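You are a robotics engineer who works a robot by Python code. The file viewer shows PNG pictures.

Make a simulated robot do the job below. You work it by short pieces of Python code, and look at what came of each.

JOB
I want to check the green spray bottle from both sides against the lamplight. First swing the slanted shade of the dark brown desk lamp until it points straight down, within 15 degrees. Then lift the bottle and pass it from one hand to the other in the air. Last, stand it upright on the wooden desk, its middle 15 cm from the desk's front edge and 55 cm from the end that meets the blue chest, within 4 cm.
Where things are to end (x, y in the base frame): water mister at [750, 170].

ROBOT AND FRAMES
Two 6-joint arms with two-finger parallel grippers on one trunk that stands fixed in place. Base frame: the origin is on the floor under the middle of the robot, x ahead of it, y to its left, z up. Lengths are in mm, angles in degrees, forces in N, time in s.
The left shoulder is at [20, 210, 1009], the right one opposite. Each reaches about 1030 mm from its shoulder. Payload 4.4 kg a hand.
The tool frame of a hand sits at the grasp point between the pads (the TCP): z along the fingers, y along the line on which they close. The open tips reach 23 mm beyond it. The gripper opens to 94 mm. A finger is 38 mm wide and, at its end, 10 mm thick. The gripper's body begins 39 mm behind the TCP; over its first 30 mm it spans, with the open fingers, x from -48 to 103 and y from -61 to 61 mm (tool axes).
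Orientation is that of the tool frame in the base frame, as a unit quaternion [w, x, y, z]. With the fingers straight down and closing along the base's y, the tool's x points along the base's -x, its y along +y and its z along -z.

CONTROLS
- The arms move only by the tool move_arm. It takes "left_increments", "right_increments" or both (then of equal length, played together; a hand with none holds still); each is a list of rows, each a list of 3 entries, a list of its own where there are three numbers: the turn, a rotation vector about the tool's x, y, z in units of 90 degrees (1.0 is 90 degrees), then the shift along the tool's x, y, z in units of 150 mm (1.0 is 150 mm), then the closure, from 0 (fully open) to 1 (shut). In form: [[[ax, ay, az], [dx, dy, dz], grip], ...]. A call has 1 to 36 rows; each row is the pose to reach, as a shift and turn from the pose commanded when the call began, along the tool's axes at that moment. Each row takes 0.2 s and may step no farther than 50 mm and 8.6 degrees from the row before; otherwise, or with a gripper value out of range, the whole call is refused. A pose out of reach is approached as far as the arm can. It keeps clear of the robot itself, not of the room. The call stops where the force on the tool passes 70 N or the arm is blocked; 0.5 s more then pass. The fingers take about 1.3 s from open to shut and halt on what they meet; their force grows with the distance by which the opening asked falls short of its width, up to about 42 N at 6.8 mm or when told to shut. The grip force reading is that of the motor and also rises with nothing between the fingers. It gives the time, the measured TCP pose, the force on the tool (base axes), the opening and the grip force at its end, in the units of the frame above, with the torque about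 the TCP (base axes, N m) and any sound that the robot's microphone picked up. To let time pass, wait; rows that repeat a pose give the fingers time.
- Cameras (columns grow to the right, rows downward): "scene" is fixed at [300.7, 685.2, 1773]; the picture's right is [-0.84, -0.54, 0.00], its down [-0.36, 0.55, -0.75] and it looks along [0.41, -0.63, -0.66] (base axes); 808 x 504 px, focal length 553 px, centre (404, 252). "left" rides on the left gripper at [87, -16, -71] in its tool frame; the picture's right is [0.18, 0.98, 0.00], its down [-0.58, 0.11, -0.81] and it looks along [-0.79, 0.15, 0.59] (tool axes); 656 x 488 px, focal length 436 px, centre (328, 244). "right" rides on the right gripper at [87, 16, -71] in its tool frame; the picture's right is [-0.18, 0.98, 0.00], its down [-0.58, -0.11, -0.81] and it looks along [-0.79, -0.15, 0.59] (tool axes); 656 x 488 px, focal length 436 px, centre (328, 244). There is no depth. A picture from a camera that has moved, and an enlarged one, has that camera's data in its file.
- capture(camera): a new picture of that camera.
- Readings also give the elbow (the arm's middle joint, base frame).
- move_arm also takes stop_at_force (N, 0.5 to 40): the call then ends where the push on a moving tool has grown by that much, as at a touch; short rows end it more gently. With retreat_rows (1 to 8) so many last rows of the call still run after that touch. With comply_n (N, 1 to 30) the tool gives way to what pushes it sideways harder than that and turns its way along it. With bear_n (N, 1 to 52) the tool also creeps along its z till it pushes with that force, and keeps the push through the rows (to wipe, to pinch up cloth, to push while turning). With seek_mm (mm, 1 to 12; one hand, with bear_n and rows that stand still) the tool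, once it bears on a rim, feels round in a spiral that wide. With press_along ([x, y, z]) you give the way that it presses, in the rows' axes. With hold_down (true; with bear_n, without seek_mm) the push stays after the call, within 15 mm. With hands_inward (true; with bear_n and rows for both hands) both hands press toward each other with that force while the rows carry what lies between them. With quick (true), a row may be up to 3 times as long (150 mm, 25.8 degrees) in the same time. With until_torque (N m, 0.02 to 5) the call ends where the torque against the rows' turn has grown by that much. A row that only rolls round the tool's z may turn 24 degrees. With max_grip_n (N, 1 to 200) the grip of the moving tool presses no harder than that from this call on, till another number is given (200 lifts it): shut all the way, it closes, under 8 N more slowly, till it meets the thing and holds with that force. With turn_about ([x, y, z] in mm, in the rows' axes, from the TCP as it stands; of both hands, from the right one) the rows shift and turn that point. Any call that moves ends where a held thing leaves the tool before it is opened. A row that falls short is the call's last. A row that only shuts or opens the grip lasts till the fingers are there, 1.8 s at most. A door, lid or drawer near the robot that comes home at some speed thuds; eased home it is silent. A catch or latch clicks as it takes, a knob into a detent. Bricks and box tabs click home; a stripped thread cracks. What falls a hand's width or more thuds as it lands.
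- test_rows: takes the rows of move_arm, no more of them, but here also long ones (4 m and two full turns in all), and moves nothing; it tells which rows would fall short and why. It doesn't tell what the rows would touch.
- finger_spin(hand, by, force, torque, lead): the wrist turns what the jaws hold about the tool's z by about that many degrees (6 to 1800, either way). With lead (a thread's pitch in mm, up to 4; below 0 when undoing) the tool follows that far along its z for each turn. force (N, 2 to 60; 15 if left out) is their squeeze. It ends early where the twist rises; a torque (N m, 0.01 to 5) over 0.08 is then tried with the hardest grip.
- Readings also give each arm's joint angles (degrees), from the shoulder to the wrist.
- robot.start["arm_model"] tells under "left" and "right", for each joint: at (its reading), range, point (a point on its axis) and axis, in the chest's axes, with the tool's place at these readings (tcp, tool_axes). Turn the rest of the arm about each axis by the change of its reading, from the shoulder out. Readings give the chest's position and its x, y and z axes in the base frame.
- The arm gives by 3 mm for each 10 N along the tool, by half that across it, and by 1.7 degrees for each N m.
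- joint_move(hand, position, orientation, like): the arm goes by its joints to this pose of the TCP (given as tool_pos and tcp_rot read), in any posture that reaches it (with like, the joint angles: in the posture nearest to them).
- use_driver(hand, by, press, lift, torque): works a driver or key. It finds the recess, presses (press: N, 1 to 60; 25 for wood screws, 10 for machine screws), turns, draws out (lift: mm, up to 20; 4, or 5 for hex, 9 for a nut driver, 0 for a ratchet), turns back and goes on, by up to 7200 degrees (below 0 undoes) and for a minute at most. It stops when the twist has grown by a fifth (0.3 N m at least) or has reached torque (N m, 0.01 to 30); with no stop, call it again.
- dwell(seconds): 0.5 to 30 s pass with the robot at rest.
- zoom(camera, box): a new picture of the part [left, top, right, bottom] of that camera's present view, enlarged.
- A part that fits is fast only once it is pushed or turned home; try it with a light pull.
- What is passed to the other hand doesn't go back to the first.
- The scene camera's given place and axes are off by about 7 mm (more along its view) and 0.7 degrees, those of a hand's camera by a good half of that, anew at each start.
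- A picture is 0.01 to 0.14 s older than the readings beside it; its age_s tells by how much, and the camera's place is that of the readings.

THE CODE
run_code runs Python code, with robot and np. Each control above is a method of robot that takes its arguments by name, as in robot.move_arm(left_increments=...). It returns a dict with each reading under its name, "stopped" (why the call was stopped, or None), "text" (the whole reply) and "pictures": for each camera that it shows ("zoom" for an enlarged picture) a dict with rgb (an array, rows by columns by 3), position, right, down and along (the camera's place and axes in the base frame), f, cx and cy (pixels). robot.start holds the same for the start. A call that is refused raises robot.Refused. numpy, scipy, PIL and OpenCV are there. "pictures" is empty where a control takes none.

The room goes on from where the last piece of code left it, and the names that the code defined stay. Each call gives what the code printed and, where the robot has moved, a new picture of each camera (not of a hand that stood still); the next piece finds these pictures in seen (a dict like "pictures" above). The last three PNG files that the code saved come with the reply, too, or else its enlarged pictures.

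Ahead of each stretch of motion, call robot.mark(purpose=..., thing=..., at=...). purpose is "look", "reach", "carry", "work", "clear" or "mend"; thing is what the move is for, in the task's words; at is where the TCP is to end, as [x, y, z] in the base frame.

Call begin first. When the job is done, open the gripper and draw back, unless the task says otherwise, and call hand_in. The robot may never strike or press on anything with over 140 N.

Request:
begin()

```text
The code runs in /workdir/runs/start0.
t: 0.0
left_tool_pos: [450.9, 279.1, 1435.8]
left_tcp_rot: [0.0, -0.085, 0.996, 0.0]
left_wrist_force: [-0.4, 0.3, -0.2]
left_torque: [0.03, -0.01, 0.01]
left_gripper_width: 94.2
left_gripper_force: 0.0
left_joint angles: [-26.7, 6.9, 0.0, 72.3, -18.9, 109.1, 31.4]
left_elbow: [108.8, 326.5, 1454.1]
right_tool_pos: [431.1, -124.3, 1452.6]
right_tcp_rot: [0.0, -0.084, 0.996, 0.0]
right_wrist_force: [0.3, 0.3, 0.0]
right_torque: [0.01, -0.01, -0.01]
right_gripper_width: 94.0
right_gripper_force: 0.2
right_joint angles: [-43.2, 12.4, 0.0, 70.6, -15.5, 110.4, 29.8]
right_elbow: [119.7, -272.3, 1460.6]
chest position: [-0.0, 0.4, 1008.4]
chest axes: [[1.0, 0.0, 0.0], [0.0, 1.0, 0.0], [0.0, 0.0, 1.0]]
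at 0 s; pictures: scene, right, left
```

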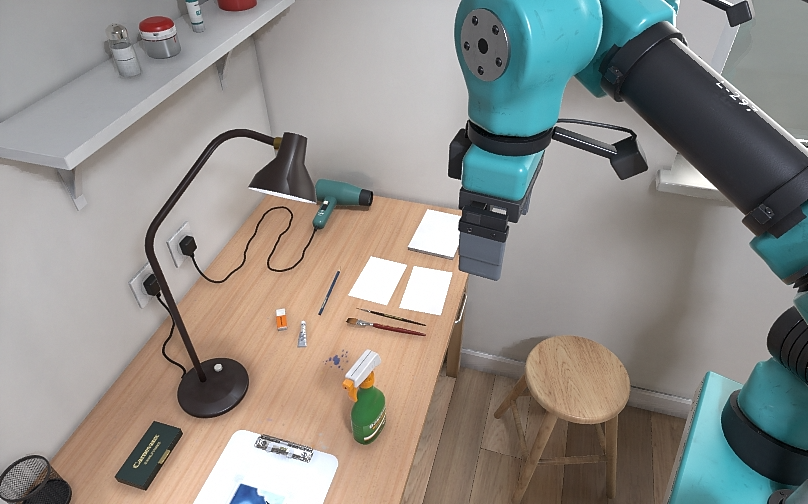

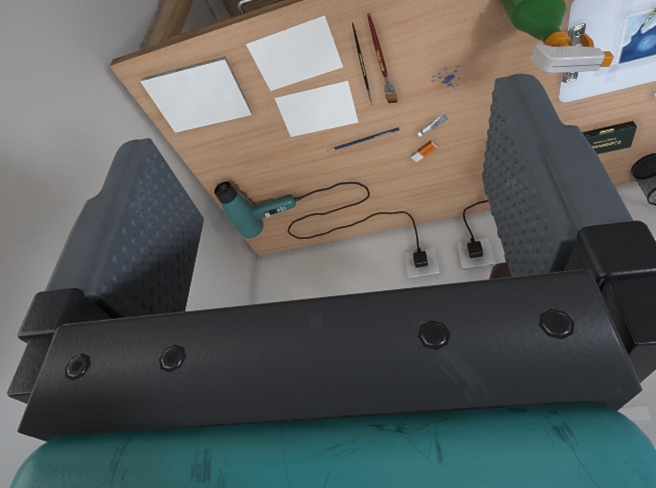

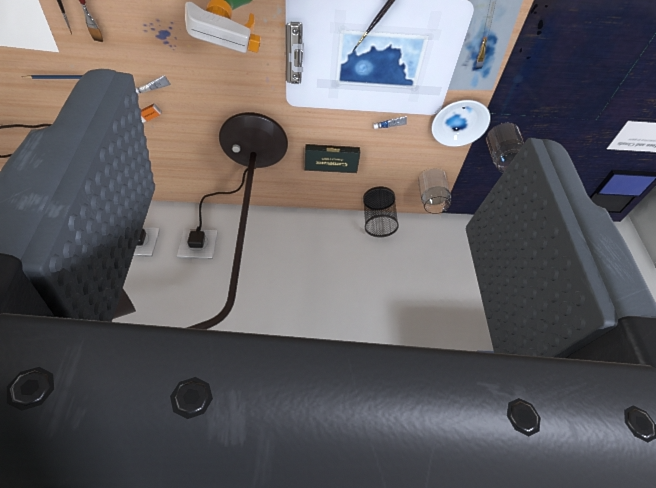

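```python
import json
from PIL import Image
print(robot.start.keys())
print(robot.start['arm_model'])
for k,p in robot.start['pictures'].items():
    print(k,{a:(b if a!='rgb' else b.shape) for a,b in p.items()})
P0=robot.start['pictures']
def save(p,name,s=1):
    im=Image.fromarray(np.asarray(p['rgb']).astype(np.uint8))
    if s!=1: im=im.resize((int(im.width*s),int(im.height*s)),Image.LANCZOS)
    im.save(name)
z1=robot.zoom(camera='scene',box=[215,105,365,225])['pictures']['zoom']
z2=robot.zoom(camera='scene',box=[290,335,450,455])['pictures']['zoom']
print({a:(b if a!='rgb' else b.shape) for a,b in z1.items()})
save(z1,'a.png');save(z2,'b.png');save(P0['scene'],'c.png',2)
```

```text
dict_keys(['stopped', 'text', 't', 'left_tool_pos', 'left_tcp_rot', 'left_wrist_force', 'left_torque', 'left_gripper_width', 'left_gripper_force', 'left_joint angles', 'left_elbow', 'right_tool_pos', 'right_tcp_rot', 'right_wrist_force', 'right_torque', 'right_gripper_width', 'right_gripper_force', 'right_joint angles', 'right_elbow', 'chest position', 'chest axes', 'pictures', 'arm_model'])
{'left': {'at': [-26.7, 6.9, 0.0, 72.32, -18.91, 109.09, 31.45], 'range': [[-129.0, 129.0], [-84.0, 118.0], [0.0, 0.0], [2.0, 147.0], [-164.0, 164.0], [-115.0, 115.0], [-172.0, 172.0]], 'point': [[20.0, 148.4, -167.7], [20.0, 209.6, 0.0], [35.1, 250.3, 133.4], [106.6, 326.2, 446.4], [203.7, 301.7, 521.8], [451.0, 279.1, 604.2], [451.0, 279.1, 534.2]], 'axis': [[0.0, 0.3429, 0.9394], [0.4493, 0.8392, -0.3064], [0.0, 0.0, 0.0], [0.4493, 0.8392, -0.3064], [-0.8777, 0.3504, -0.327], [0.3709, 0.9287, -0.0001], [0.0, 0.0001, 1.0]], 'slides': [False, False, False, False, False, False, False], 'tcp': [451.0, 279.0, 427.2], 'tool_axes': [[-0.9858, -0.1681, 0.0001], [-0.1681, 0.9858, -0.0001], [0.0, -0.0001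, -1.0]]}, 'right': {'at': [-43.21, 12.36, 0.0, 70.6, -15.46, 110.38, 29.82], 'range': [[-129.0, 129.0], [-84.0, 118.0], [0.0, 0.0], [2.0, 147.0], [-164.0, 164.0], [-115.0, 115.0], [-172.0, 172.0]], 'point': [[20.0, -148.4, -167.7], [20.0, -209.6, 0.0], [41.9, -237.3, 135.8], [122.1, -273.1, 453.7], [204.2, -219.6, 532.1], [431.3, -124.0, 619.8], [431.3, -124.0, 549.8]], 'axis': [[0.0, 0.3429, -0.9394], [-0.6847, 0.6847, 0.2499], [0.0, 0.0, 0.0], [-0.6847, 0.6847, 0.2499], [0.7234, 0.5962, 0.3482], [-0.6361, 0.7716, 0.0001], [-0.0001, 0.0, -1.0]], 'slides': [False, False, False, False, False, False, False], 'tcp': [431.3, -124.0, 442.8], 'tool_axes': [[-0.9858, -0.1681, 0.0001], [-0.1681, 0.9858, 0.0001], [-0.0001, 0.0, -1.0]]}}
scene {'position': array([ 300.7,  685.2, 1773. ]), 'right': array([-0.8394, -0.5435,  0.    ]), 'down': array([-0.3585,  0.5536, -0.7517]), 'along': array([ 0.4086, -0.6309, -0.6595]), 'f': 553.3, 'cx': 404.0, 'cy': 252.0, 'age_s': 0.022, 'rgb': (504, 808, 3)}
right {'position': array([ 341.8, -122. , 1522.7]), 'right': array([1.590e-02, 9.999e-01, 6.000e-04]), 'down': array([ 0.5912, -0.01  ,  0.8064]), 'along': array([ 0.8063, -0.0124, -0.5913]), 'f': 435.9, 'cx': 328.0, 'cy': 244.0, 'age_s': 0.042, 'rgb': (488, 656, 3)}
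left {'position': array([ 368.9,  247.9, 1507.6]), 'right': array([-3.476e-01,  9.377e-01, -7.000e-04]), 'down': array([0.5544, 0.2062, 0.8062]), 'along': array([ 0.7561,  0.28  , -0.5916]), 'f': 435.9, 'cx': 328.0, 'cy': 244.0, 'age_s': 0.026, 'rgb': (488, 656, 3)}
{'position': array([ 300.7,  685.2, 1773. ]), 'right': array([-0.8394, -0.5435,  0.    ]), 'down': array([-0.3585,  0.5536, -0.7517]), 'along': array([ 0.4086, -0.6309, -0.6595]), 'f': 2323.9, 'cx': 882.8, 'cy': 617.4, 'age_s': 0.022, 'rgb': (504, 808, 3)}
at 0 s; pictures: a.png, b.png, c.png
```

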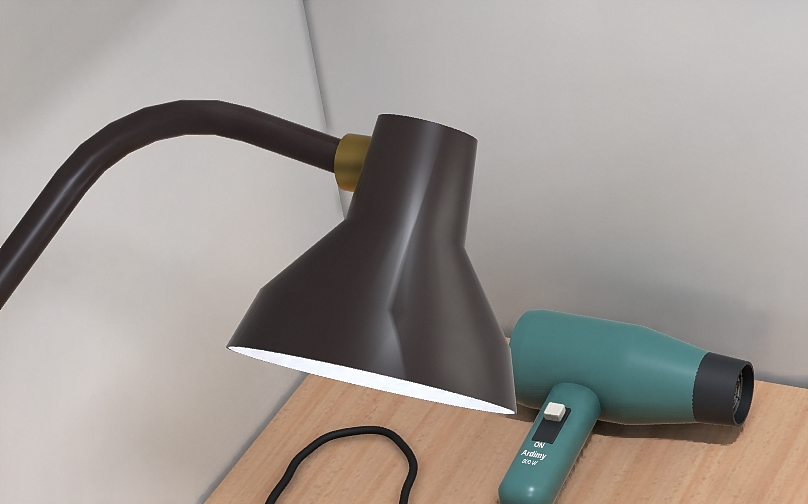

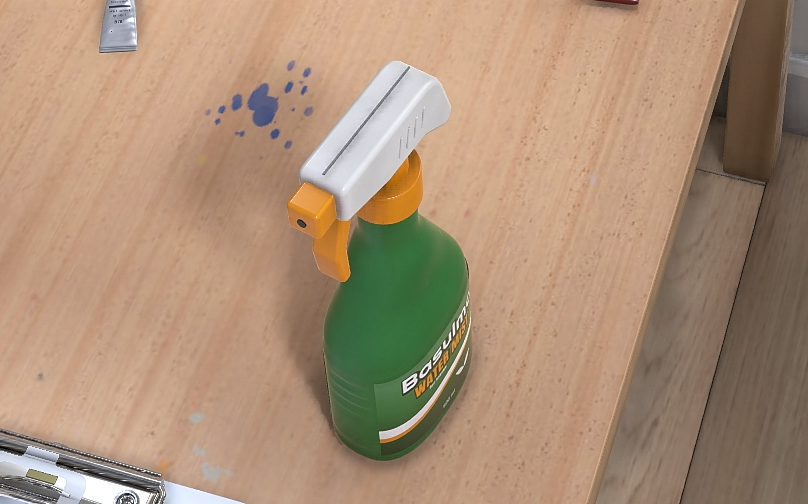

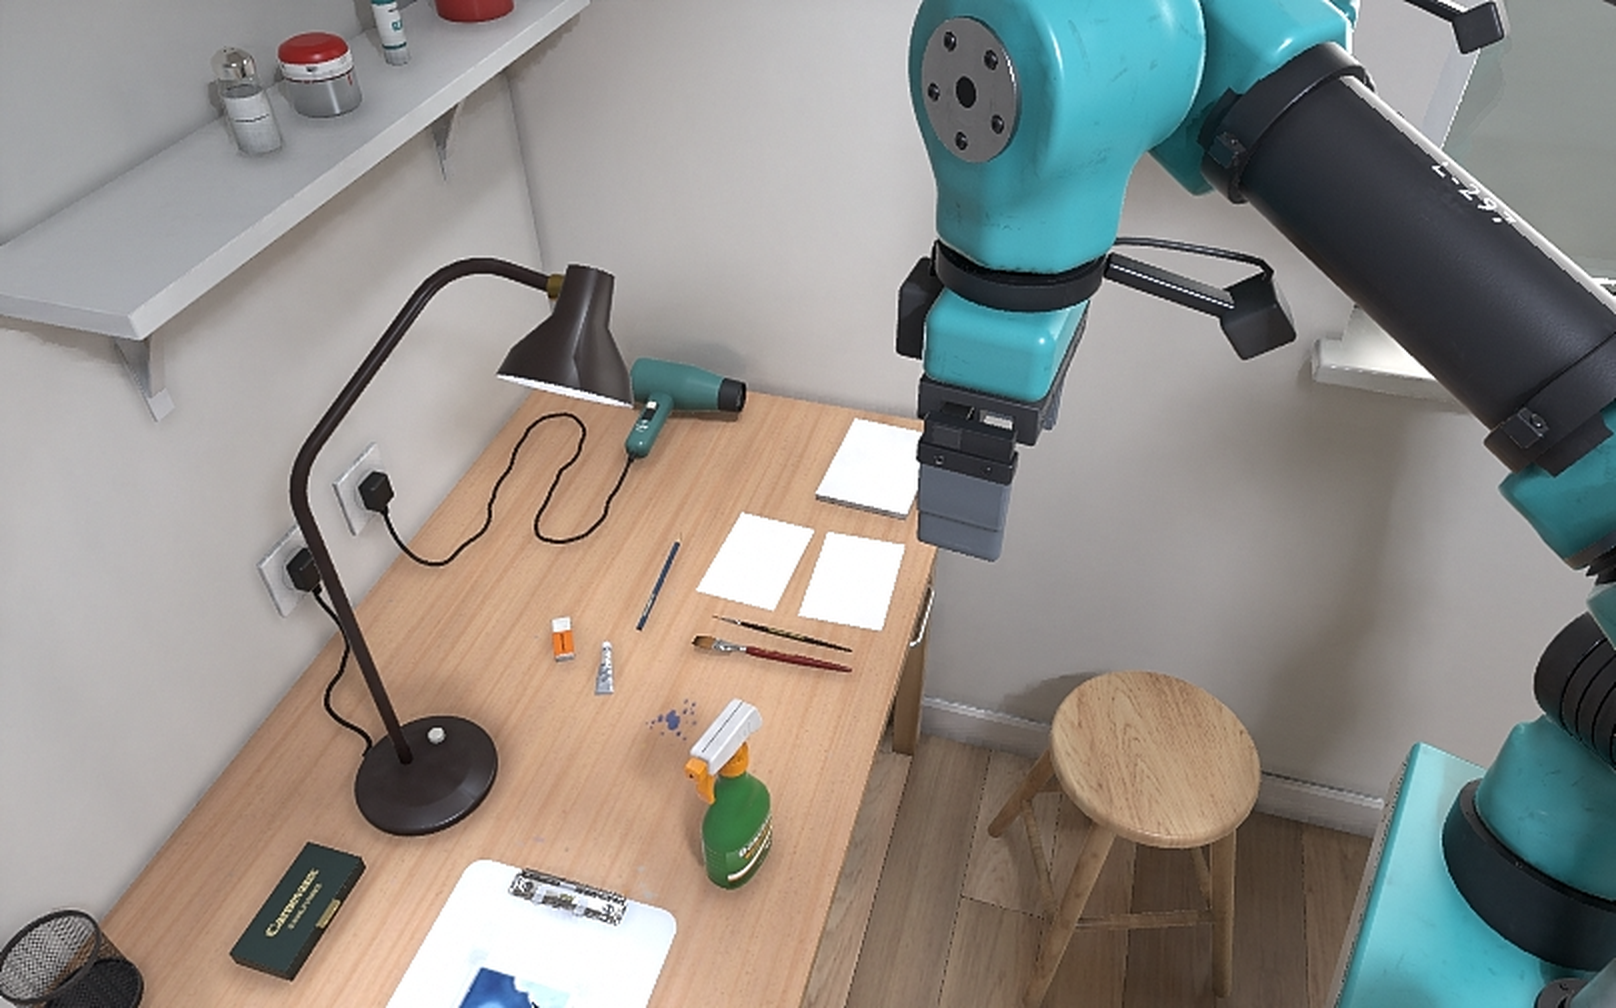

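```python
from scipy.spatial.transform import Rotation as Rot
np.set_printoptions(precision=2,suppress=True,linewidth=160)
def ray(p,u,v):
    d=np.array(p['along'])+(u-p['cx'])/p['f']*np.array(p['right'])+(v-p['cy'])/p['f']*np.array(p['down'])
    return np.array(p['position'],float),d/np.linalg.norm(d)
def tri(*obs):
    A=np.zeros((3,3));b=np.zeros(3);rs=[ray(*o) for o in obs]
    for o,d in rs:
        M=np.eye(3)-np.outer(d,d);A+=M;b+=M@o
    X=np.linalg.solve(A,b)
    return X,[round(float(np.linalg.norm(np.cross(X-o,d))),1) for o,d in rs]
def onz(p,u,v,z):
    o,d=ray(p,u,v);return o+d*(z-o[2])/d[2]
def proj(p,X):
    q=np.asarray(X,float)-p['position']
    w=q@p['along']
    return np.stack([p['cx']+p['f']*(q@p['right'])/w,p['cy']+p['f']*(q@p['down'])/w],-1)
S,L,R=P0['scene'],P0['left'],P0['right']
print('button',tri((S,218,367),(L,236,148)))
print('blob',tri((S,336,360),(R,449,77),(L,163,34)))
print('plug2',tri((S,152,285),(R,474,248),(L,196,239)))
print('plug1',tri((S,188,245),(R,420,258)))
print('pencil tip',tri((S,320,315),(R,399,129)))
print('brush end',tri((S,425.5,335),(R,369,14)))
print('paper',tri((S,349,295),(R,291,137)))
zs={}
zs['l1']=robot.zoom(camera='left',box=[160,0,320,120])['pictures']['zoom']
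zs['r1']=robot.zoom(camera='right',box=[480,0,640,120])['pictures']['zoom']
zs['l2']=robot.zoom(camera='left',box=[60,100,380,340])['pictures']['zoom']
save(zs['l1'],'a.png');save(zs['r1'],'b.png');save(zs['l2'],'c.png')
```

```text
button (array([1046.21,  281.56,  778.3 ]), [4.9, 4.9])
blob (array([852.13, 110.55, 748.62]), [8.9, 6.6, 3.0])
plug2 (array([1273.48,  241.31,  870.24]), [9.3, 10.8, 1.6])
plug1 (array([1306.77,  105.52,  876.77]), [10.4, 10.4])
pencil tip (array([972.  ,  24.22, 754.34]), [4.8, 4.8])
brush end (array([717.3 , -57.22, 762.92]), [4.5, 4.5])
paper (array([1109.4 , -229.37,  566.57]), [25.0, 25.0])
at 0 s; pictures: a.png, b.png, c.png
```

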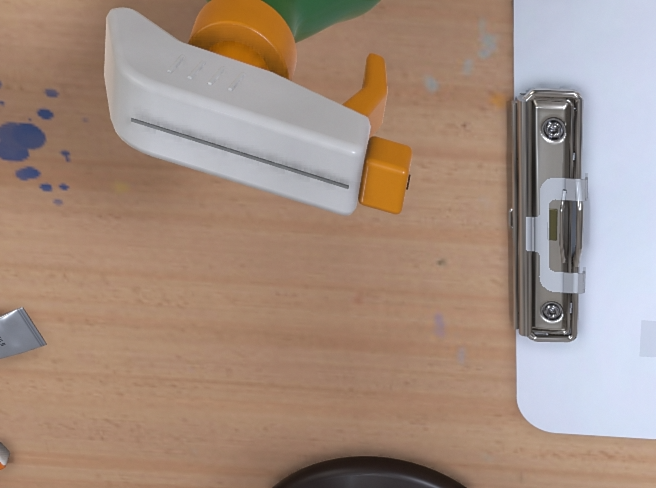

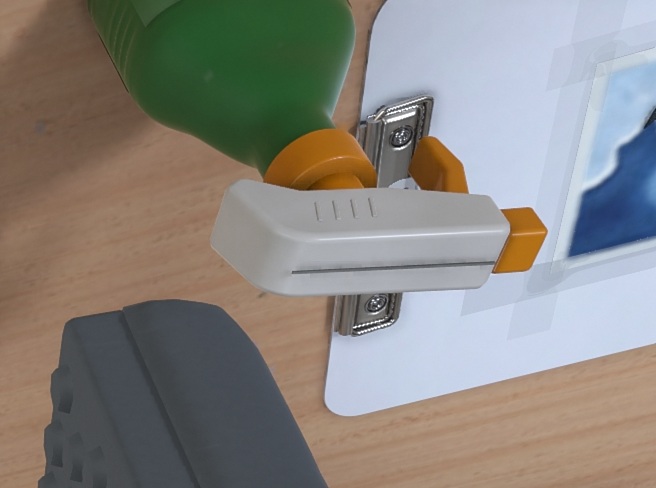

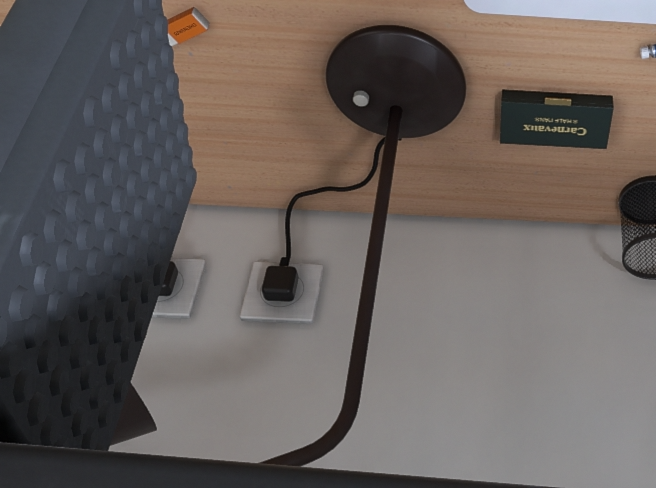

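```python
import cv2
def mosaic(cam,n=3):
    base=robot.capture(camera=cam)['pictures'][cam]
    H,W=base['rgb'].shape[:2]
    out=np.zeros((H*n,W*n,3),np.uint8)
    for i in range(n):
        for j in range(n):
            z=robot.zoom(camera=cam,box=[W*j/n,H*i/n,W*(j+1)/n,H*(i+1)/n])['pictures']['zoom']
            s=base['f']*n/z['f']
            M=np.array([[s,0,base['cx']*n-s*z['cx']],[0,s,base['cy']*n-s*z['cy']]])
            w=cv2.warpAffine(np.asarray(z['rgb']).astype(np.uint8),M,(W*n,H*n),borderMode=cv2.BORDER_REPLICATE)
            out[H*i:H*(i+1),W*j:W*(j+1)]=w[H*i:H*(i+1),W*j:W*(j+1)]
    p=dict(base);p['rgb']=out;p['f']=base['f']*n;p['cx']=base['cx']*n;p['cy']=base['cy']*n
    return p
S3=mosaic('scene');L3=mosaic('left');R3=mosaic('right')
def crop(p,box,name,s=1):
    im=Image.fromarray(np.asarray(p['rgb']).astype(np.uint8)).crop(box)
    if s!=1: im=im.resize((int(im.width*s),int(im.height*s)),Image.LANCZOS)
    im.save(name)
crop(S3,(300,500,1500,1512),'a.png');crop(L3,(0,0,1400,850),'b.png');crop(R3,(300,0,1968,850),'c.png')
```

```text
at 0 s; pictures: a.png, b.png, c.png
```

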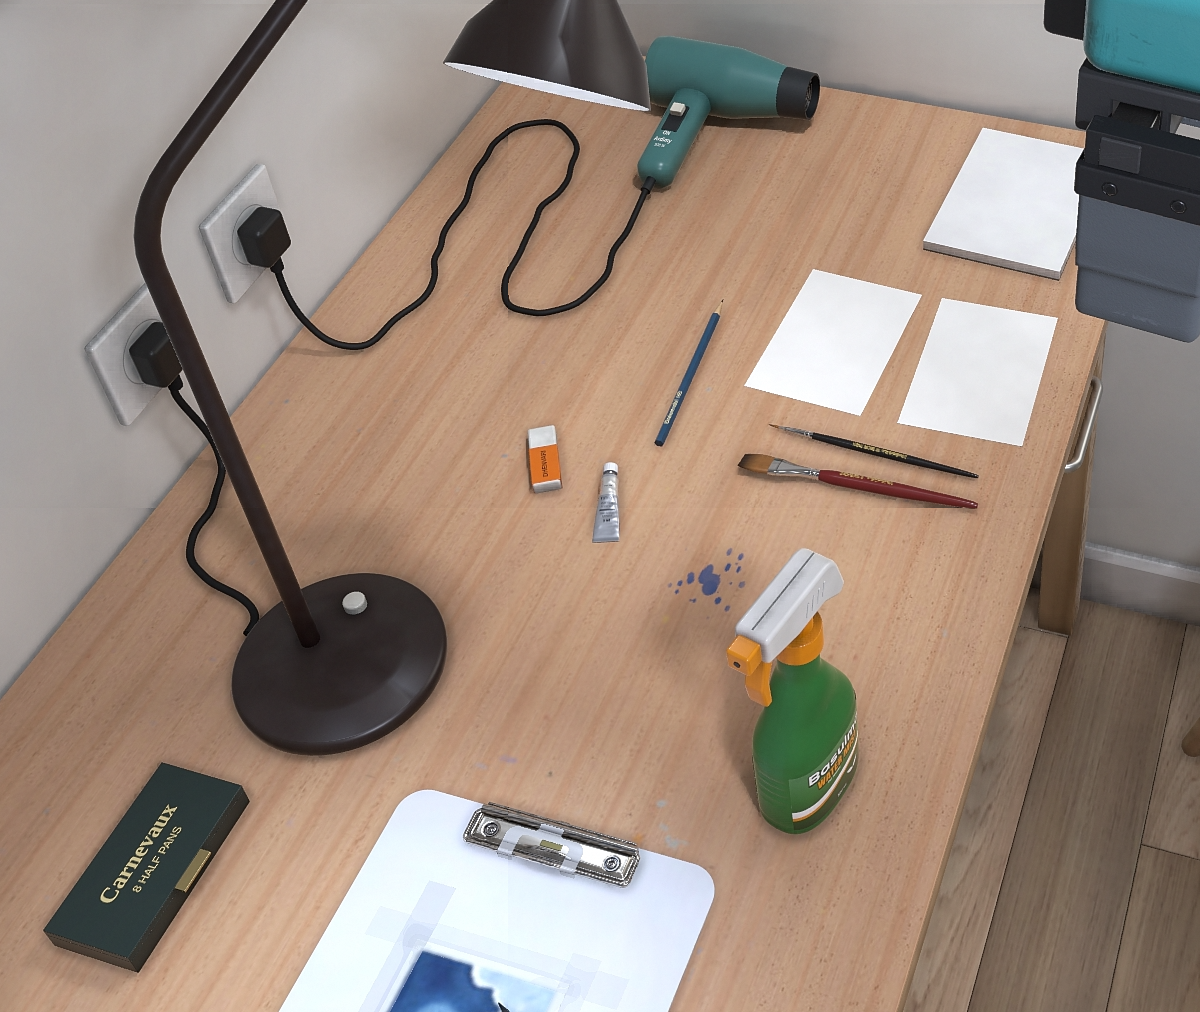

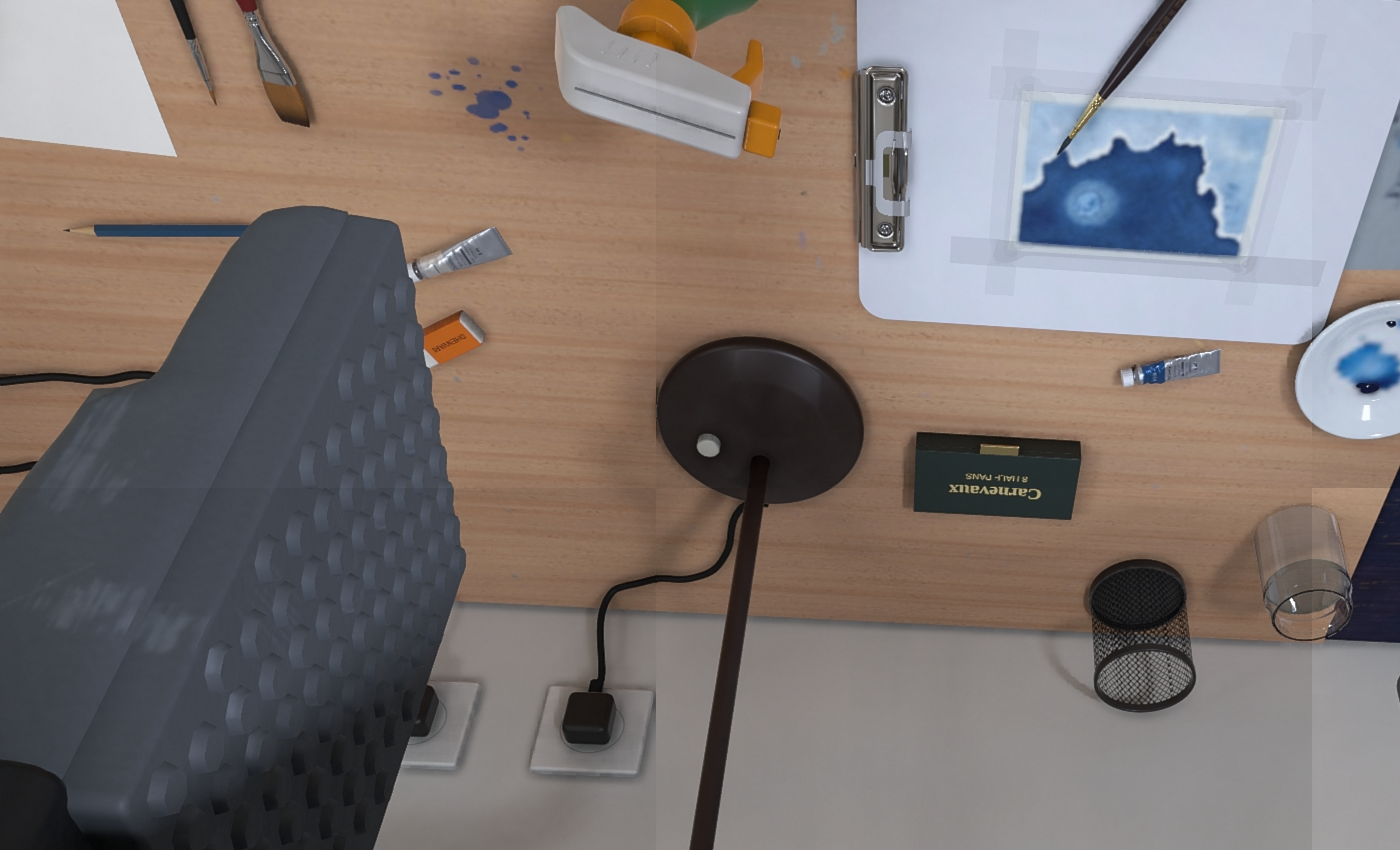

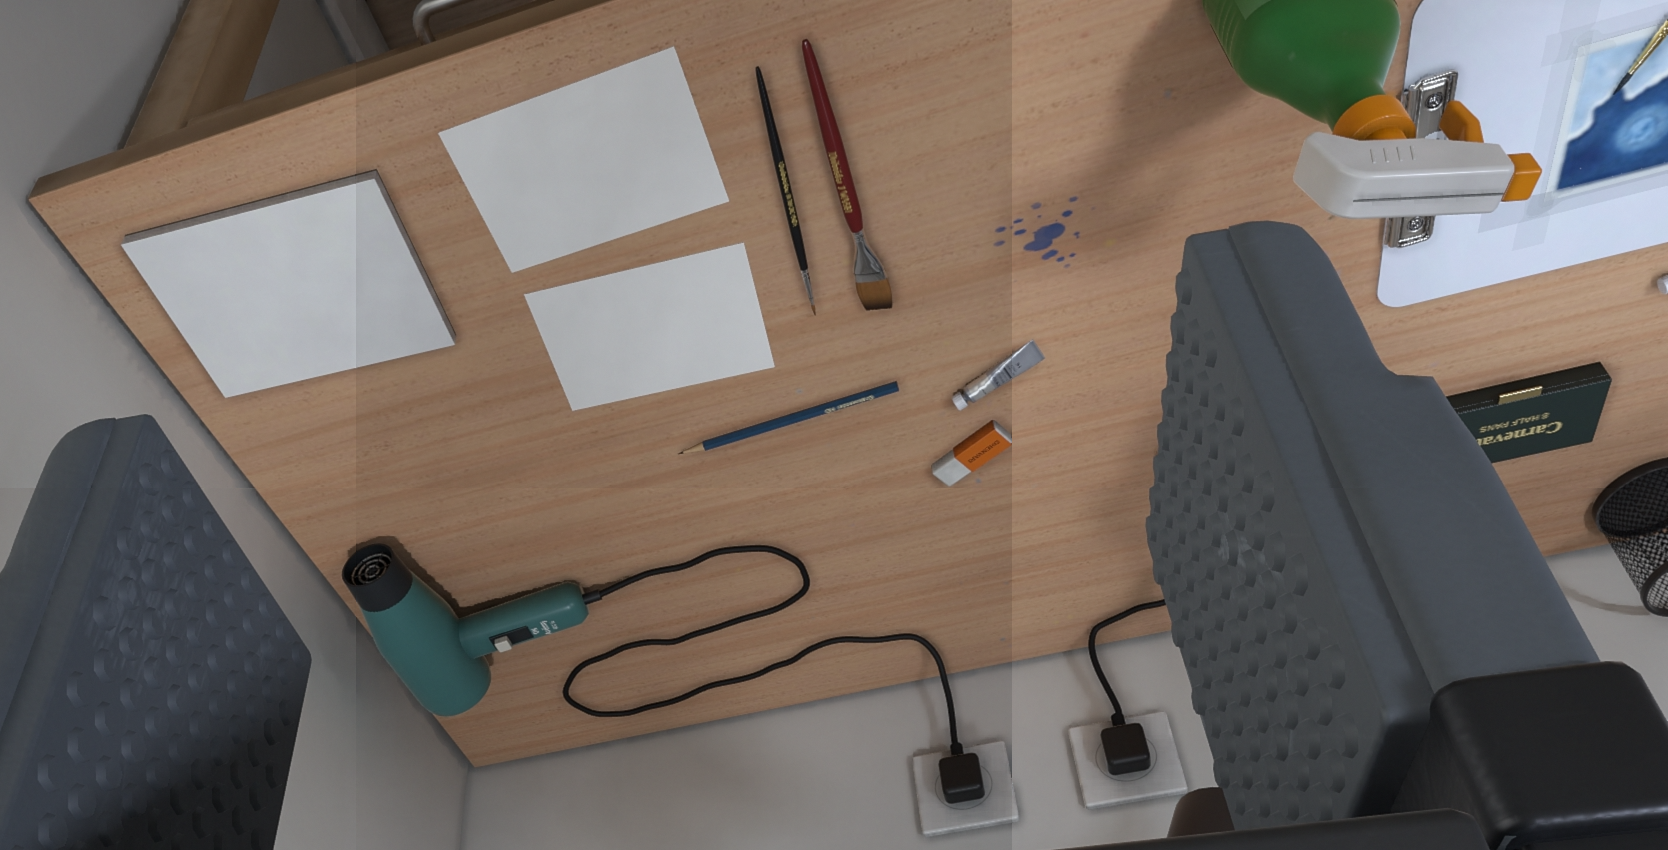

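```python
from scipy.optimize import least_squares
def Rq(q): return Rot.from_quat([q[1],q[2],q[3],q[0]]).as_matrix()
def qR(M):
    q=Rot.from_matrix(M).as_quat();return [float(q[3]),float(q[0]),float(q[1]),float(q[2])]
S3['cam']='scene';L3['cam']='left';R3['cam']='right'
def s_(u,v):return (S3,u+300,v+500)
def l_(u,v):return (L3,u,v)
def r_(u,v):return (R3,u+300,v)
PT={
'pencil':[s_(723,299),l_(64,231),r_(679,454)],
'brush':[s_(769,425),l_(216,106),r_(815,316)],
'd_a1':[s_(745,386),l_(177,157),r_(774,367)],
'd_a2':[s_(813,269),r_(573,410)],
'd_a3':[s_(921,295),r_(524,295)],
'd_a4':[s_(860,415),r_(744,242)],
'd_b1':[s_(898,423),r_(729,201)],
'd_b2':[s_(941,298),r_(513,272)],
'd_b3':[s_(1057,318),r_(438,133)],
'd_b4':[s_(1022,445),r_(674,46)],
'd_blob':[s_(709,578),l_(493,100),r_(1048,233)],
'button':[s_(355,601),l_(708,446)],
'scr1':[s_(491,829),l_(885,230),r_(1415,225)],
'scr2':[s_(611,862),l_(886,96),r_(1436,100)],
'gr1':[s_(752,629),l_(735,137),r_(1506,194)],
'gr2':[s_(813,557),l_(575,88),r_(1354,200)],
'bx1':[s_(162,763),l_(914,511)],
'bx2':[s_(44,932),l_(1072,519),r_(1594,441)],
'bx3':[s_(137,958),l_(1081,459),r_(1611,378)],
'sw':[s_(678,107),r_(503,645)],
'pad1':[s_(982,128),r_(225,397)],
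'pad2':[s_(923,241),r_(453,344)],
'so1':[s_(86,349),l_(638,777),r_(1188,795)],
'so2':[s_(123,425),l_(655,689),r_(1167,712)],
'so3':[s_(201,226),l_(459,768),r_(1019,821)],
'so4':[s_(231,303),l_(478,682),r_(1004,741)],
'so5':[s_(262,163),r_(923,836)],
'br2':[s_(498,1003),l_(1058,155),r_(1615,93)],
'd_sp':[s_(550,774),l_(804,193)],
}
CAL={c:np.zeros(6) for c in ['scene','left','right']}
def fix(p,cam=None,cal=None):
    cam=cam or p['cam'];c=(cal or CAL)[cam]
    M=np.stack([p['right'],p['down'],p['along']],1)
    M2=M@Rot.from_rotvec(np.radians(c[3:])).as_matrix()
    q=dict(p);q['position']=np.array(p['position'])+M@c[:3];q['right'],q['down'],q['along']=M2.T
    q['cam']=cam
    return q
def bundle(PT,verbose=True):
    names=list(PT);X0=np.array([tri(*[(fix(p),u,v) for p,u,v in PT[n]])[0] for n in names])
    cams=['scene','left','right']
    sig={'scene':np.array([5,5,8,.5,.5,.5]),'left':np.array([2.5,2.5,3,.28,.28,.28]),'right':np.array([2.5,2.5,3,.28,.28,.28])}
    def res(x):
        cal={c:x[6*i:6*i+6] for i,c in enumerate(cams)};zd=x[18];X=x[19:].reshape(-1,3)
        r=[cal[c]/sig[c] for c in cams];cache={}
        for n,Xi in zip(names,X):
            for p,u,v in PT[n]:
                if id(p) not in cache: cache[id(p)]=fix(p,cal=cal)
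                r.append((proj(cache[id(p)],Xi)-[u,v])/(p['f']/1000*p.get('sig',1)))
            if n.startswith('d_'): r.append([(Xi[2]-zd)/0.5])
        return np.concatenate(r)
    x0=np.concatenate([CAL[c] for c in cams]+[[750],X0.ravel()])
    o=least_squares(res,x0,loss='soft_l1',f_scale=2)
    for i,c in enumerate(cams): CAL[c]=o.x[6*i:6*i+6]
    X=dict(zip(names,o.x[19:].reshape(-1,3)))
    if verbose:
        print(CAL,'desk',o.x[18],'rms',np.sqrt(np.mean(o.fun**2)))
        for n in names: print(n,X[n],tri(*[(fix(p),u,v) for p,u,v in PT[n]])[1])
    return X,o.x[18]
X,ZD=bundle(PT)
```

```text
{'scene': array([ 4.22, -3.65,  4.58, -0.69, -0.12,  0.22]), 'left': array([ 1.97, -1.7 ,  5.93, -0.  , -0.05, -0.22]), 'right': array([-0.95,  2.12, -2.98, -0.02,  0.19,  0.57])} desk 750.8712014827923 rms 0.5997367941764028
pencil [1029.14 -131.98  755.59] [0.3, 0.6, 0.3]
brush [906.75 -34.24 753.61] [0.9, 0.6, 0.4]
d_a1 [952.07 -60.78 750.84] [0.8, 0.6, 0.2]
d_a2 [ 987.32 -210.5   750.89] [0.1, 0.1]
d_a3 [ 886.24 -235.25  750.87] [0.3, 0.3]
d_a4 [849.64 -84.7  750.88] [0.2, 0.2]
d_b1 [819.32 -94.87 750.88] [0.5, 0.5]
d_b2 [ 868.24 -240.7   750.9 ] [0.2, 0.2]
d_b3 [ 769.19 -274.55  750.9 ] [0.4, 0.4]
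d_b4 [ 720.01 -128.06  750.94] [0.1, 0.1]
d_blob [848.63 116.89 750.81] [2.7, 1.6, 1.2]
button [1044.4   284.67  775.25] [0.1, 0.1]
scr1 [846.7  356.95 753.12] [0.4, 0.3, 0.5]
scr2 [762.03 332.32 755.12] [0.5, 0.1, 0.6]
gr1 [686.56 254.01 975.55] [0.9, 0.6, 0.4]
gr2 [691.63 188.17 969.72] [0.6, 0.8, 0.3]
bx1 [1059.82  446.43  768.08] [0.1, 0.1]
bx2 [1024.98  563.91  767.62] [0.1, 0.2, 0.1]
bx3 [964.07 543.63 768.51] [2.0, 2.0, 1.2]
sw [1199.9  -287.34  800.38] [0.5, 0.5]
pad1 [ 958.39 -461.13  762.72] [0.1, 0.1]
pad2 [ 917.88 -288.35  760.85] [0.2, 0.2]
so1 [1268.4   290.66  921.39] [1.0, 0.0, 1.0]
so2 [1266.16  290.93  836.81] [2.2, 1.9, 0.7]
so3 [1307.11  156.31  920.72] [0.8, 1.3, 0.5]
so4 [1305.67  154.34  837.  ] [1.3, 1.7, 1.3]
so5 [1329.32   75.36  920.64] [0.1, 0.1]
br2 [760.87 440.   753.98] [0.4, 0.4, 0.5]
d_sp [841.49 303.34 750.79] [0.2, 0.2]
at 0 s; pictures: none, as the robot has not moved
```

```python
Sf,Lf,Rf=fix(S3),fix(L3),fix(R3)
print('front edge',[onz(Sf,u+300,v+500,ZD) for u,v in [(1102,325),(1022,585),(898,1005)]], onz(Rf,330,200,ZD))
print('chest end',[onz(Lf,u,v,ZD) for u,v in [(1398,472),(1353,595),(534*3,0),(489*3,108*3)]])
print('pole base',tri((Sf,610,1140),(Lf,761,462)))
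zl=robot.zoom(camera='left',box=[100,270,260,350])['pictures']['zoom'];zl['cam']='left'
zr=robot.zoom(camera='right',box=[450,230,560,310])['pictures']['zoom'];zr['cam']='right'
z1['cam']='scene';z2['cam']='scene'
save(zl,'a.png');save(zr,'b.png');crop(S3,(400,350,1000,800),'c.png',2)
```

```text
front edge [array([ 730.91, -288.31,  750.87]), array([649.6 ,  -7.42, 750.87]), array([555.34, 307.12, 750.87])] [ 807.43 -543.13  750.87]
chest end [array([906.73, 784.3 , 750.87]), array([1037.83,  830.22,  750.87]), array([574.58, 686.17, 750.87]), array([776.69, 749.44, 750.87])]
pole base (array([1049.28,  324.6 ,  771.31]), [0.2, 0.2])
at 0 s; pictures: a.png, b.png, c.png
```

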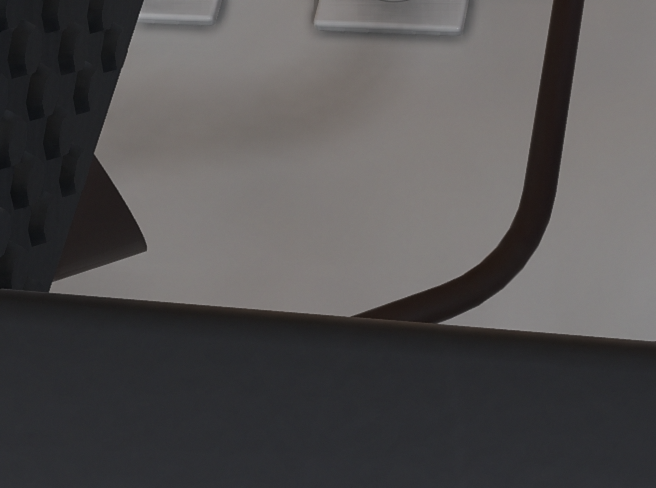

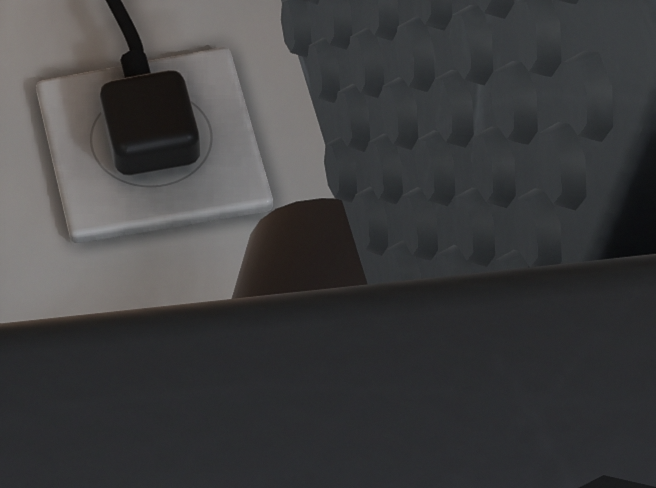

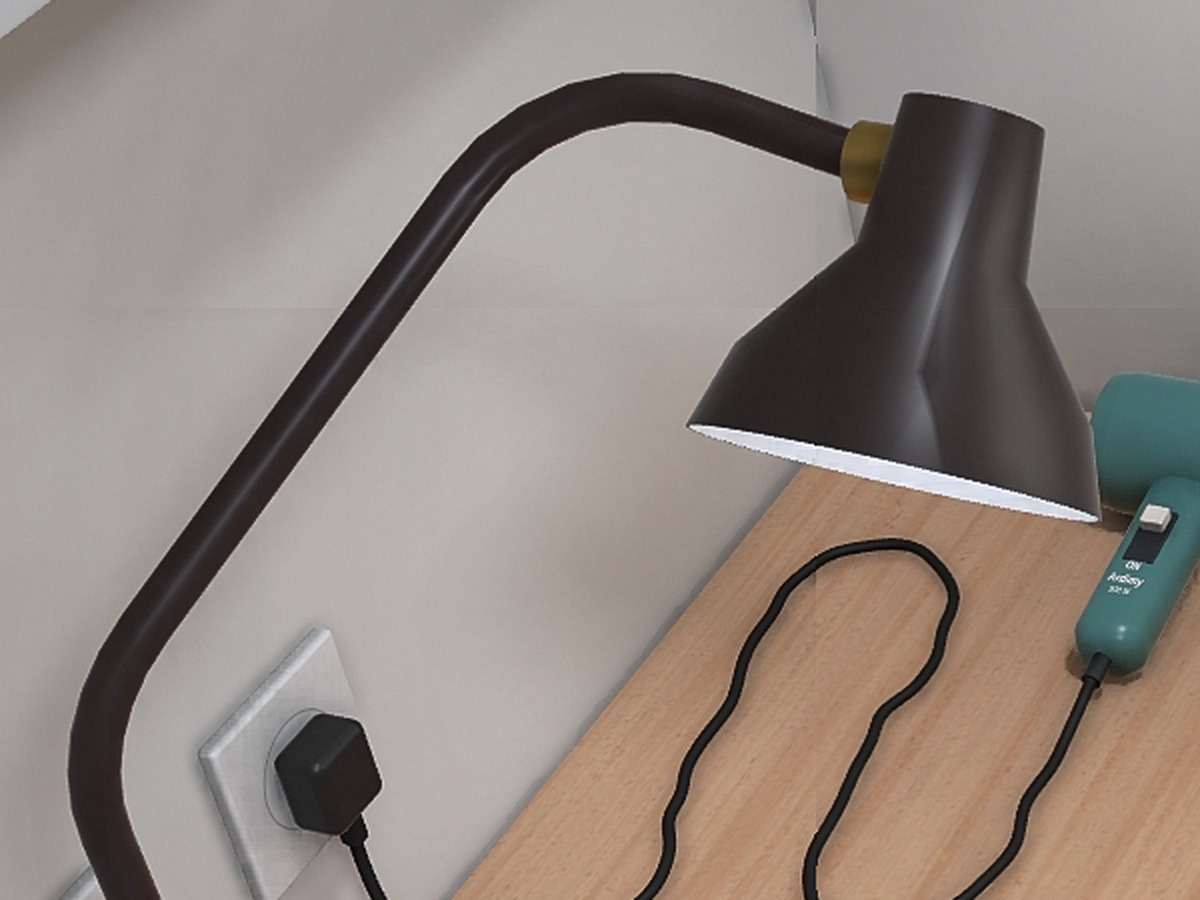

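```python
zlf,zrf,z1f,z2f=fix(zl),fix(zr),fix(z1),fix(z2)
B=np.array([1049.3,324.6,771.3])
cs=[(132,895),(97,780),(103,710),(135,640),(200,552),(300,415),(400,280),(480,175),(540,125),(630,98),(690,102),(770,125),(840,150),(872,162)]
cs=[(400+u/2,350+v/2) for u,v in cs]
def onplane(p,u,v,P,n):
    o,d=ray(p,u,v);return o+d*((P-o)@n)/(d@n)
lc=np.array([(568,5),(541,190),(520,245),(480,283),(440,302),(400,318)])
for az in range(195,250,5):
    e=np.array([np.cos(np.radians(az)),np.sin(np.radians(az)),0]);n=np.array([-e[1],e[0],0])
    Q=np.array([onplane(Sf,u,v,B,n) for u,v in cs])
    Qd=np.concatenate([np.linspace(a,b,30) for a,b in zip(Q[:-1],Q[1:])])
    uv=proj(zlf,Qd)
    print(az,[round(np.min(np.linalg.norm(uv-l,axis=1)),1) for l in lc],Q[1],Q[-4],Q[-2])
```

```text
195 [np.float64(141.6), np.float64(1.7), np.float64(9.1), np.float64(37.7), np.float64(69.2), np.float64(100.1)] [1044.99  323.44 1155.75] [ 808.98  260.21 1413.37] [ 775.54  251.25 1407.87]
200 [np.float64(141.6), np.float64(1.9), np.float64(7.8), np.float64(33.7), np.float64(62.3), np.float64(88.9)] [1045.48  323.21 1155.34] [ 828.45  244.22 1399.61] [ 796.37  232.54 1391.88]
205 [np.float64(141.7), np.float64(2.1), np.float64(6.7), np.float64(30.0), np.float64(55.3), np.float64(78.3)] [1045.9   323.01 1155.  ] [ 846.    229.8  1387.21] [ 815.34  215.5  1377.31]
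210 [np.float64(141.7), np.float64(2.3), np.float64(5.7), np.float64(26.6), np.float64(48.7), np.float64(68.4)] [1046.25  322.84 1154.7 ] [ 862.14  216.54 1375.81] [ 832.95  199.69 1363.79]
215 [np.float64(141.7), np.float64(2.5), np.float64(4.8), np.float64(23.5), np.float64(42.7), np.float64(59.5)] [1046.57  322.69 1154.44] [ 877.25  204.13 1365.13] [ 849.58  184.76 1351.03]
220 [np.float64(141.7), np.float64(2.6), np.float64(4.0), np.float64(20.6), np.float64(37.2), np.float64(51.3)] [1046.86  322.55 1154.2 ] [ 891.64  192.31 1354.97] [ 865.55  170.42 1338.77]
225 [np.float64(141.7), np.float64(2.8), np.float64(3.3), np.float64(17.9), np.float64(32.1), np.float64(43.7)] [1047.13  322.43 1153.98] [ 905.57  180.87 1345.13] [ 881.13  156.43 1326.81]
230 [np.float64(141.7), np.float64(2.9), np.float64(2.6), np.float64(15.4), np.float64(27.4), np.float64(36.8)] [1047.38  322.31 1153.77] [ 919.26  169.62 1335.46] [ 896.56  142.57 1314.96]
235 [np.float64(141.8), np.float64(3.1), np.float64(1.9), np.float64(12.9), np.float64(23.1), np.float64(30.3)] [1047.62  322.19 1153.57] [ 932.93  158.4  1325.8 ] [ 912.08  128.63 1303.04]
240 [np.float64(141.8), np.float64(3.2), np.float64(1.2), np.float64(10.6), np.float64(18.9), np.float64(24.1)] [1047.85  322.08 1153.38] [ 946.78  147.02 1316.02] [ 927.94  114.39 1290.87]
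245 [np.float64(141.8), np.float64(3.4), np.float64(0.6), np.float64(8.3), np.float64(15.0), np.float64(18.4)] [1048.08  321.97 1153.19] [ 961.03  135.31 1305.94] [ 944.39   99.62 1278.24]
at 0 s; pictures: none, as the robot has not moved
```

```python
for az in range(245,290,4):
    e=np.array([np.cos(np.radians(az)),np.sin(np.radians(az)),0]);n=np.array([-e[1],e[0],0])
    Q=np.array([onplane(Sf,u,v,B,n) for u,v in cs])
    Qd=np.concatenate([np.linspace(a,b,60) for a,b in zip(Q[:-1],Q[1:])])
    uv=proj(zlf,Qd)
    print(az,np.array([np.min(np.linalg.norm(uv-l,axis=1)) for l in lc[1:]]),Q[-4],Q[-2])
    print('    ',[(int((q-B)@e),int(q[2])) for q in Q])
```

```text
245 [ 3.33  0.42  8.3  14.99 18.32] [ 961.03  135.31 1305.94] [ 944.39   99.62 1278.24]
     [(0, 1110), (2, 1153), (11, 1175), (25, 1194), (49, 1215), (85, 1247), (121, 1278), (148, 1302), (167, 1311), (192, 1312), (208, 1305), (229, 1292), (248, 1278), (256, 1271)]
249 [ 3.45  0.18  6.5  11.95 13.84] [ 972.9   125.57 1297.56] [ 958.18   87.23 1267.65]
     [(0, 1110), (2, 1153), (11, 1174), (25, 1192), (49, 1212), (86, 1243), (122, 1273), (151, 1296), (170, 1305), (196, 1304), (213, 1297), (234, 1282), (254, 1267), (263, 1260)]
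253 [3.58 0.71 4.7  9.   9.48] [ 985.33  115.36 1288.78] [ 972.73   74.17 1256.47]
     [(0, 1110), (2, 1152), (11, 1174), (25, 1191), (50, 1210), (87, 1239), (124, 1268), (154, 1290), (174, 1298), (201, 1296), (218, 1288), (241, 1272), (261, 1256), (271, 1248)]
257 [3.71 1.27 2.91 6.07 5.2 ] [ 998.5   104.54 1279.48] [ 988.26   60.22 1244.55]
     [(0, 1110), (2, 1152), (11, 1173), (26, 1190), (51, 1207), (89, 1235), (127, 1262), (158, 1283), (179, 1290), (207, 1288), (225, 1279), (249, 1262), (271, 1244), (281, 1236)]
261 [3.84 1.86 1.16 3.22 1.03] [1012.61   92.95 1269.5 ] [1005.04   45.15 1231.67]
     [(0, 1110), (3, 1152), (11, 1172), (26, 1189), (52, 1205), (91, 1231), (131, 1256), (163, 1276), (185, 1283), (215, 1279), (234, 1269), (259, 1250), (282, 1231), (293, 1222)]
265 [3.98 2.47 0.82 0.32 3.3 ] [1027.93   80.36 1258.68] [1023.41   28.66 1217.57]
     [(0, 1110), (3, 1152), (12, 1172), (27, 1187), (53, 1202), (94, 1226), (136, 1250), (169, 1269), (192, 1274), (224, 1269), (245, 1258), (272, 1238), (297, 1217), (308, 1207)]
269 [4.13 3.11 2.68 2.57 7.53] [1044.8    66.51 1246.77] [1043.81   10.33 1201.9 ]
     [(0, 1110), (3, 1152), (12, 1171), (28, 1186), (55, 1199), (98, 1222), (142, 1244), (177, 1261), (202, 1265), (236, 1258), (258, 1246), (287, 1224), (314, 1201), (327, 1190)]
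273 [ 4.29  3.79  4.62  5.48 11.81] [1063.64   51.04 1233.45] [1066.85  -10.36 1184.21]
     [(0, 1110), (3, 1152), (12, 1170), (29, 1184), (57, 1196), (102, 1216), (149, 1236), (186, 1252), (213, 1255), (250, 1246), (273, 1233), (305, 1208), (335, 1184), (349, 1172)]
277 [ 4.46  4.51  6.63  8.42 16.13] [1085.05   33.45 1218.33] [1093.35  -34.15 1163.87]
     [(0, 1110), (3, 1151), (13, 1170), (30, 1182), (60, 1193), (108, 1211), (157, 1228), (198, 1242), (226, 1244), (267, 1233), (293, 1218), (328, 1191), (361, 1163), (377, 1150)]
281 [ 4.65  5.29  8.76 11.44 20.56] [1109.85   13.07 1200.8 ] [1124.47  -62.09 1139.98]
     [(0, 1110), (3, 1151), (14, 1169), (32, 1180), (63, 1189), (114, 1204), (168, 1219), (212, 1231), (243, 1231), (288, 1217), (317, 1200), (356, 1170), (393, 1139), (411, 1125)]
285 [ 4.86  6.15 11.   14.57 25.12] [1139.24  -11.06 1180.04] [1161.93  -95.74 1111.22]
     [(0, 1110), (3, 1151), (14, 1168), (34, 1178), (68, 1185), (122, 1197), (180, 1209), (229, 1218), (264, 1216), (314, 1199), (347, 1180), (392, 1145), (435, 1111), (455, 1094)]
289 [ 5.09  7.11 13.37 18.17 29.85] [1174.99  -40.43 1154.78] [1208.4  -137.47 1075.53]
     [(0, 1110), (4, 1151), (15, 1167), (36, 1176), (73, 1180), (132, 1188), (196, 1196), (251, 1202), (291, 1199), (348, 1177), (386, 1154), (438, 1115), (488, 1075), (513, 1055)]
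at 0 s; pictures: none, as the robot has not moved
```

```python
zh=robot.zoom(camera='scene',box=[215,122,350,206])['pictures']['zoom'];zh['cam']='scene'
zhf=fix(zh)
save(zh,'a.png',2)
```

```text
at 0 s; pictures: a.png
```

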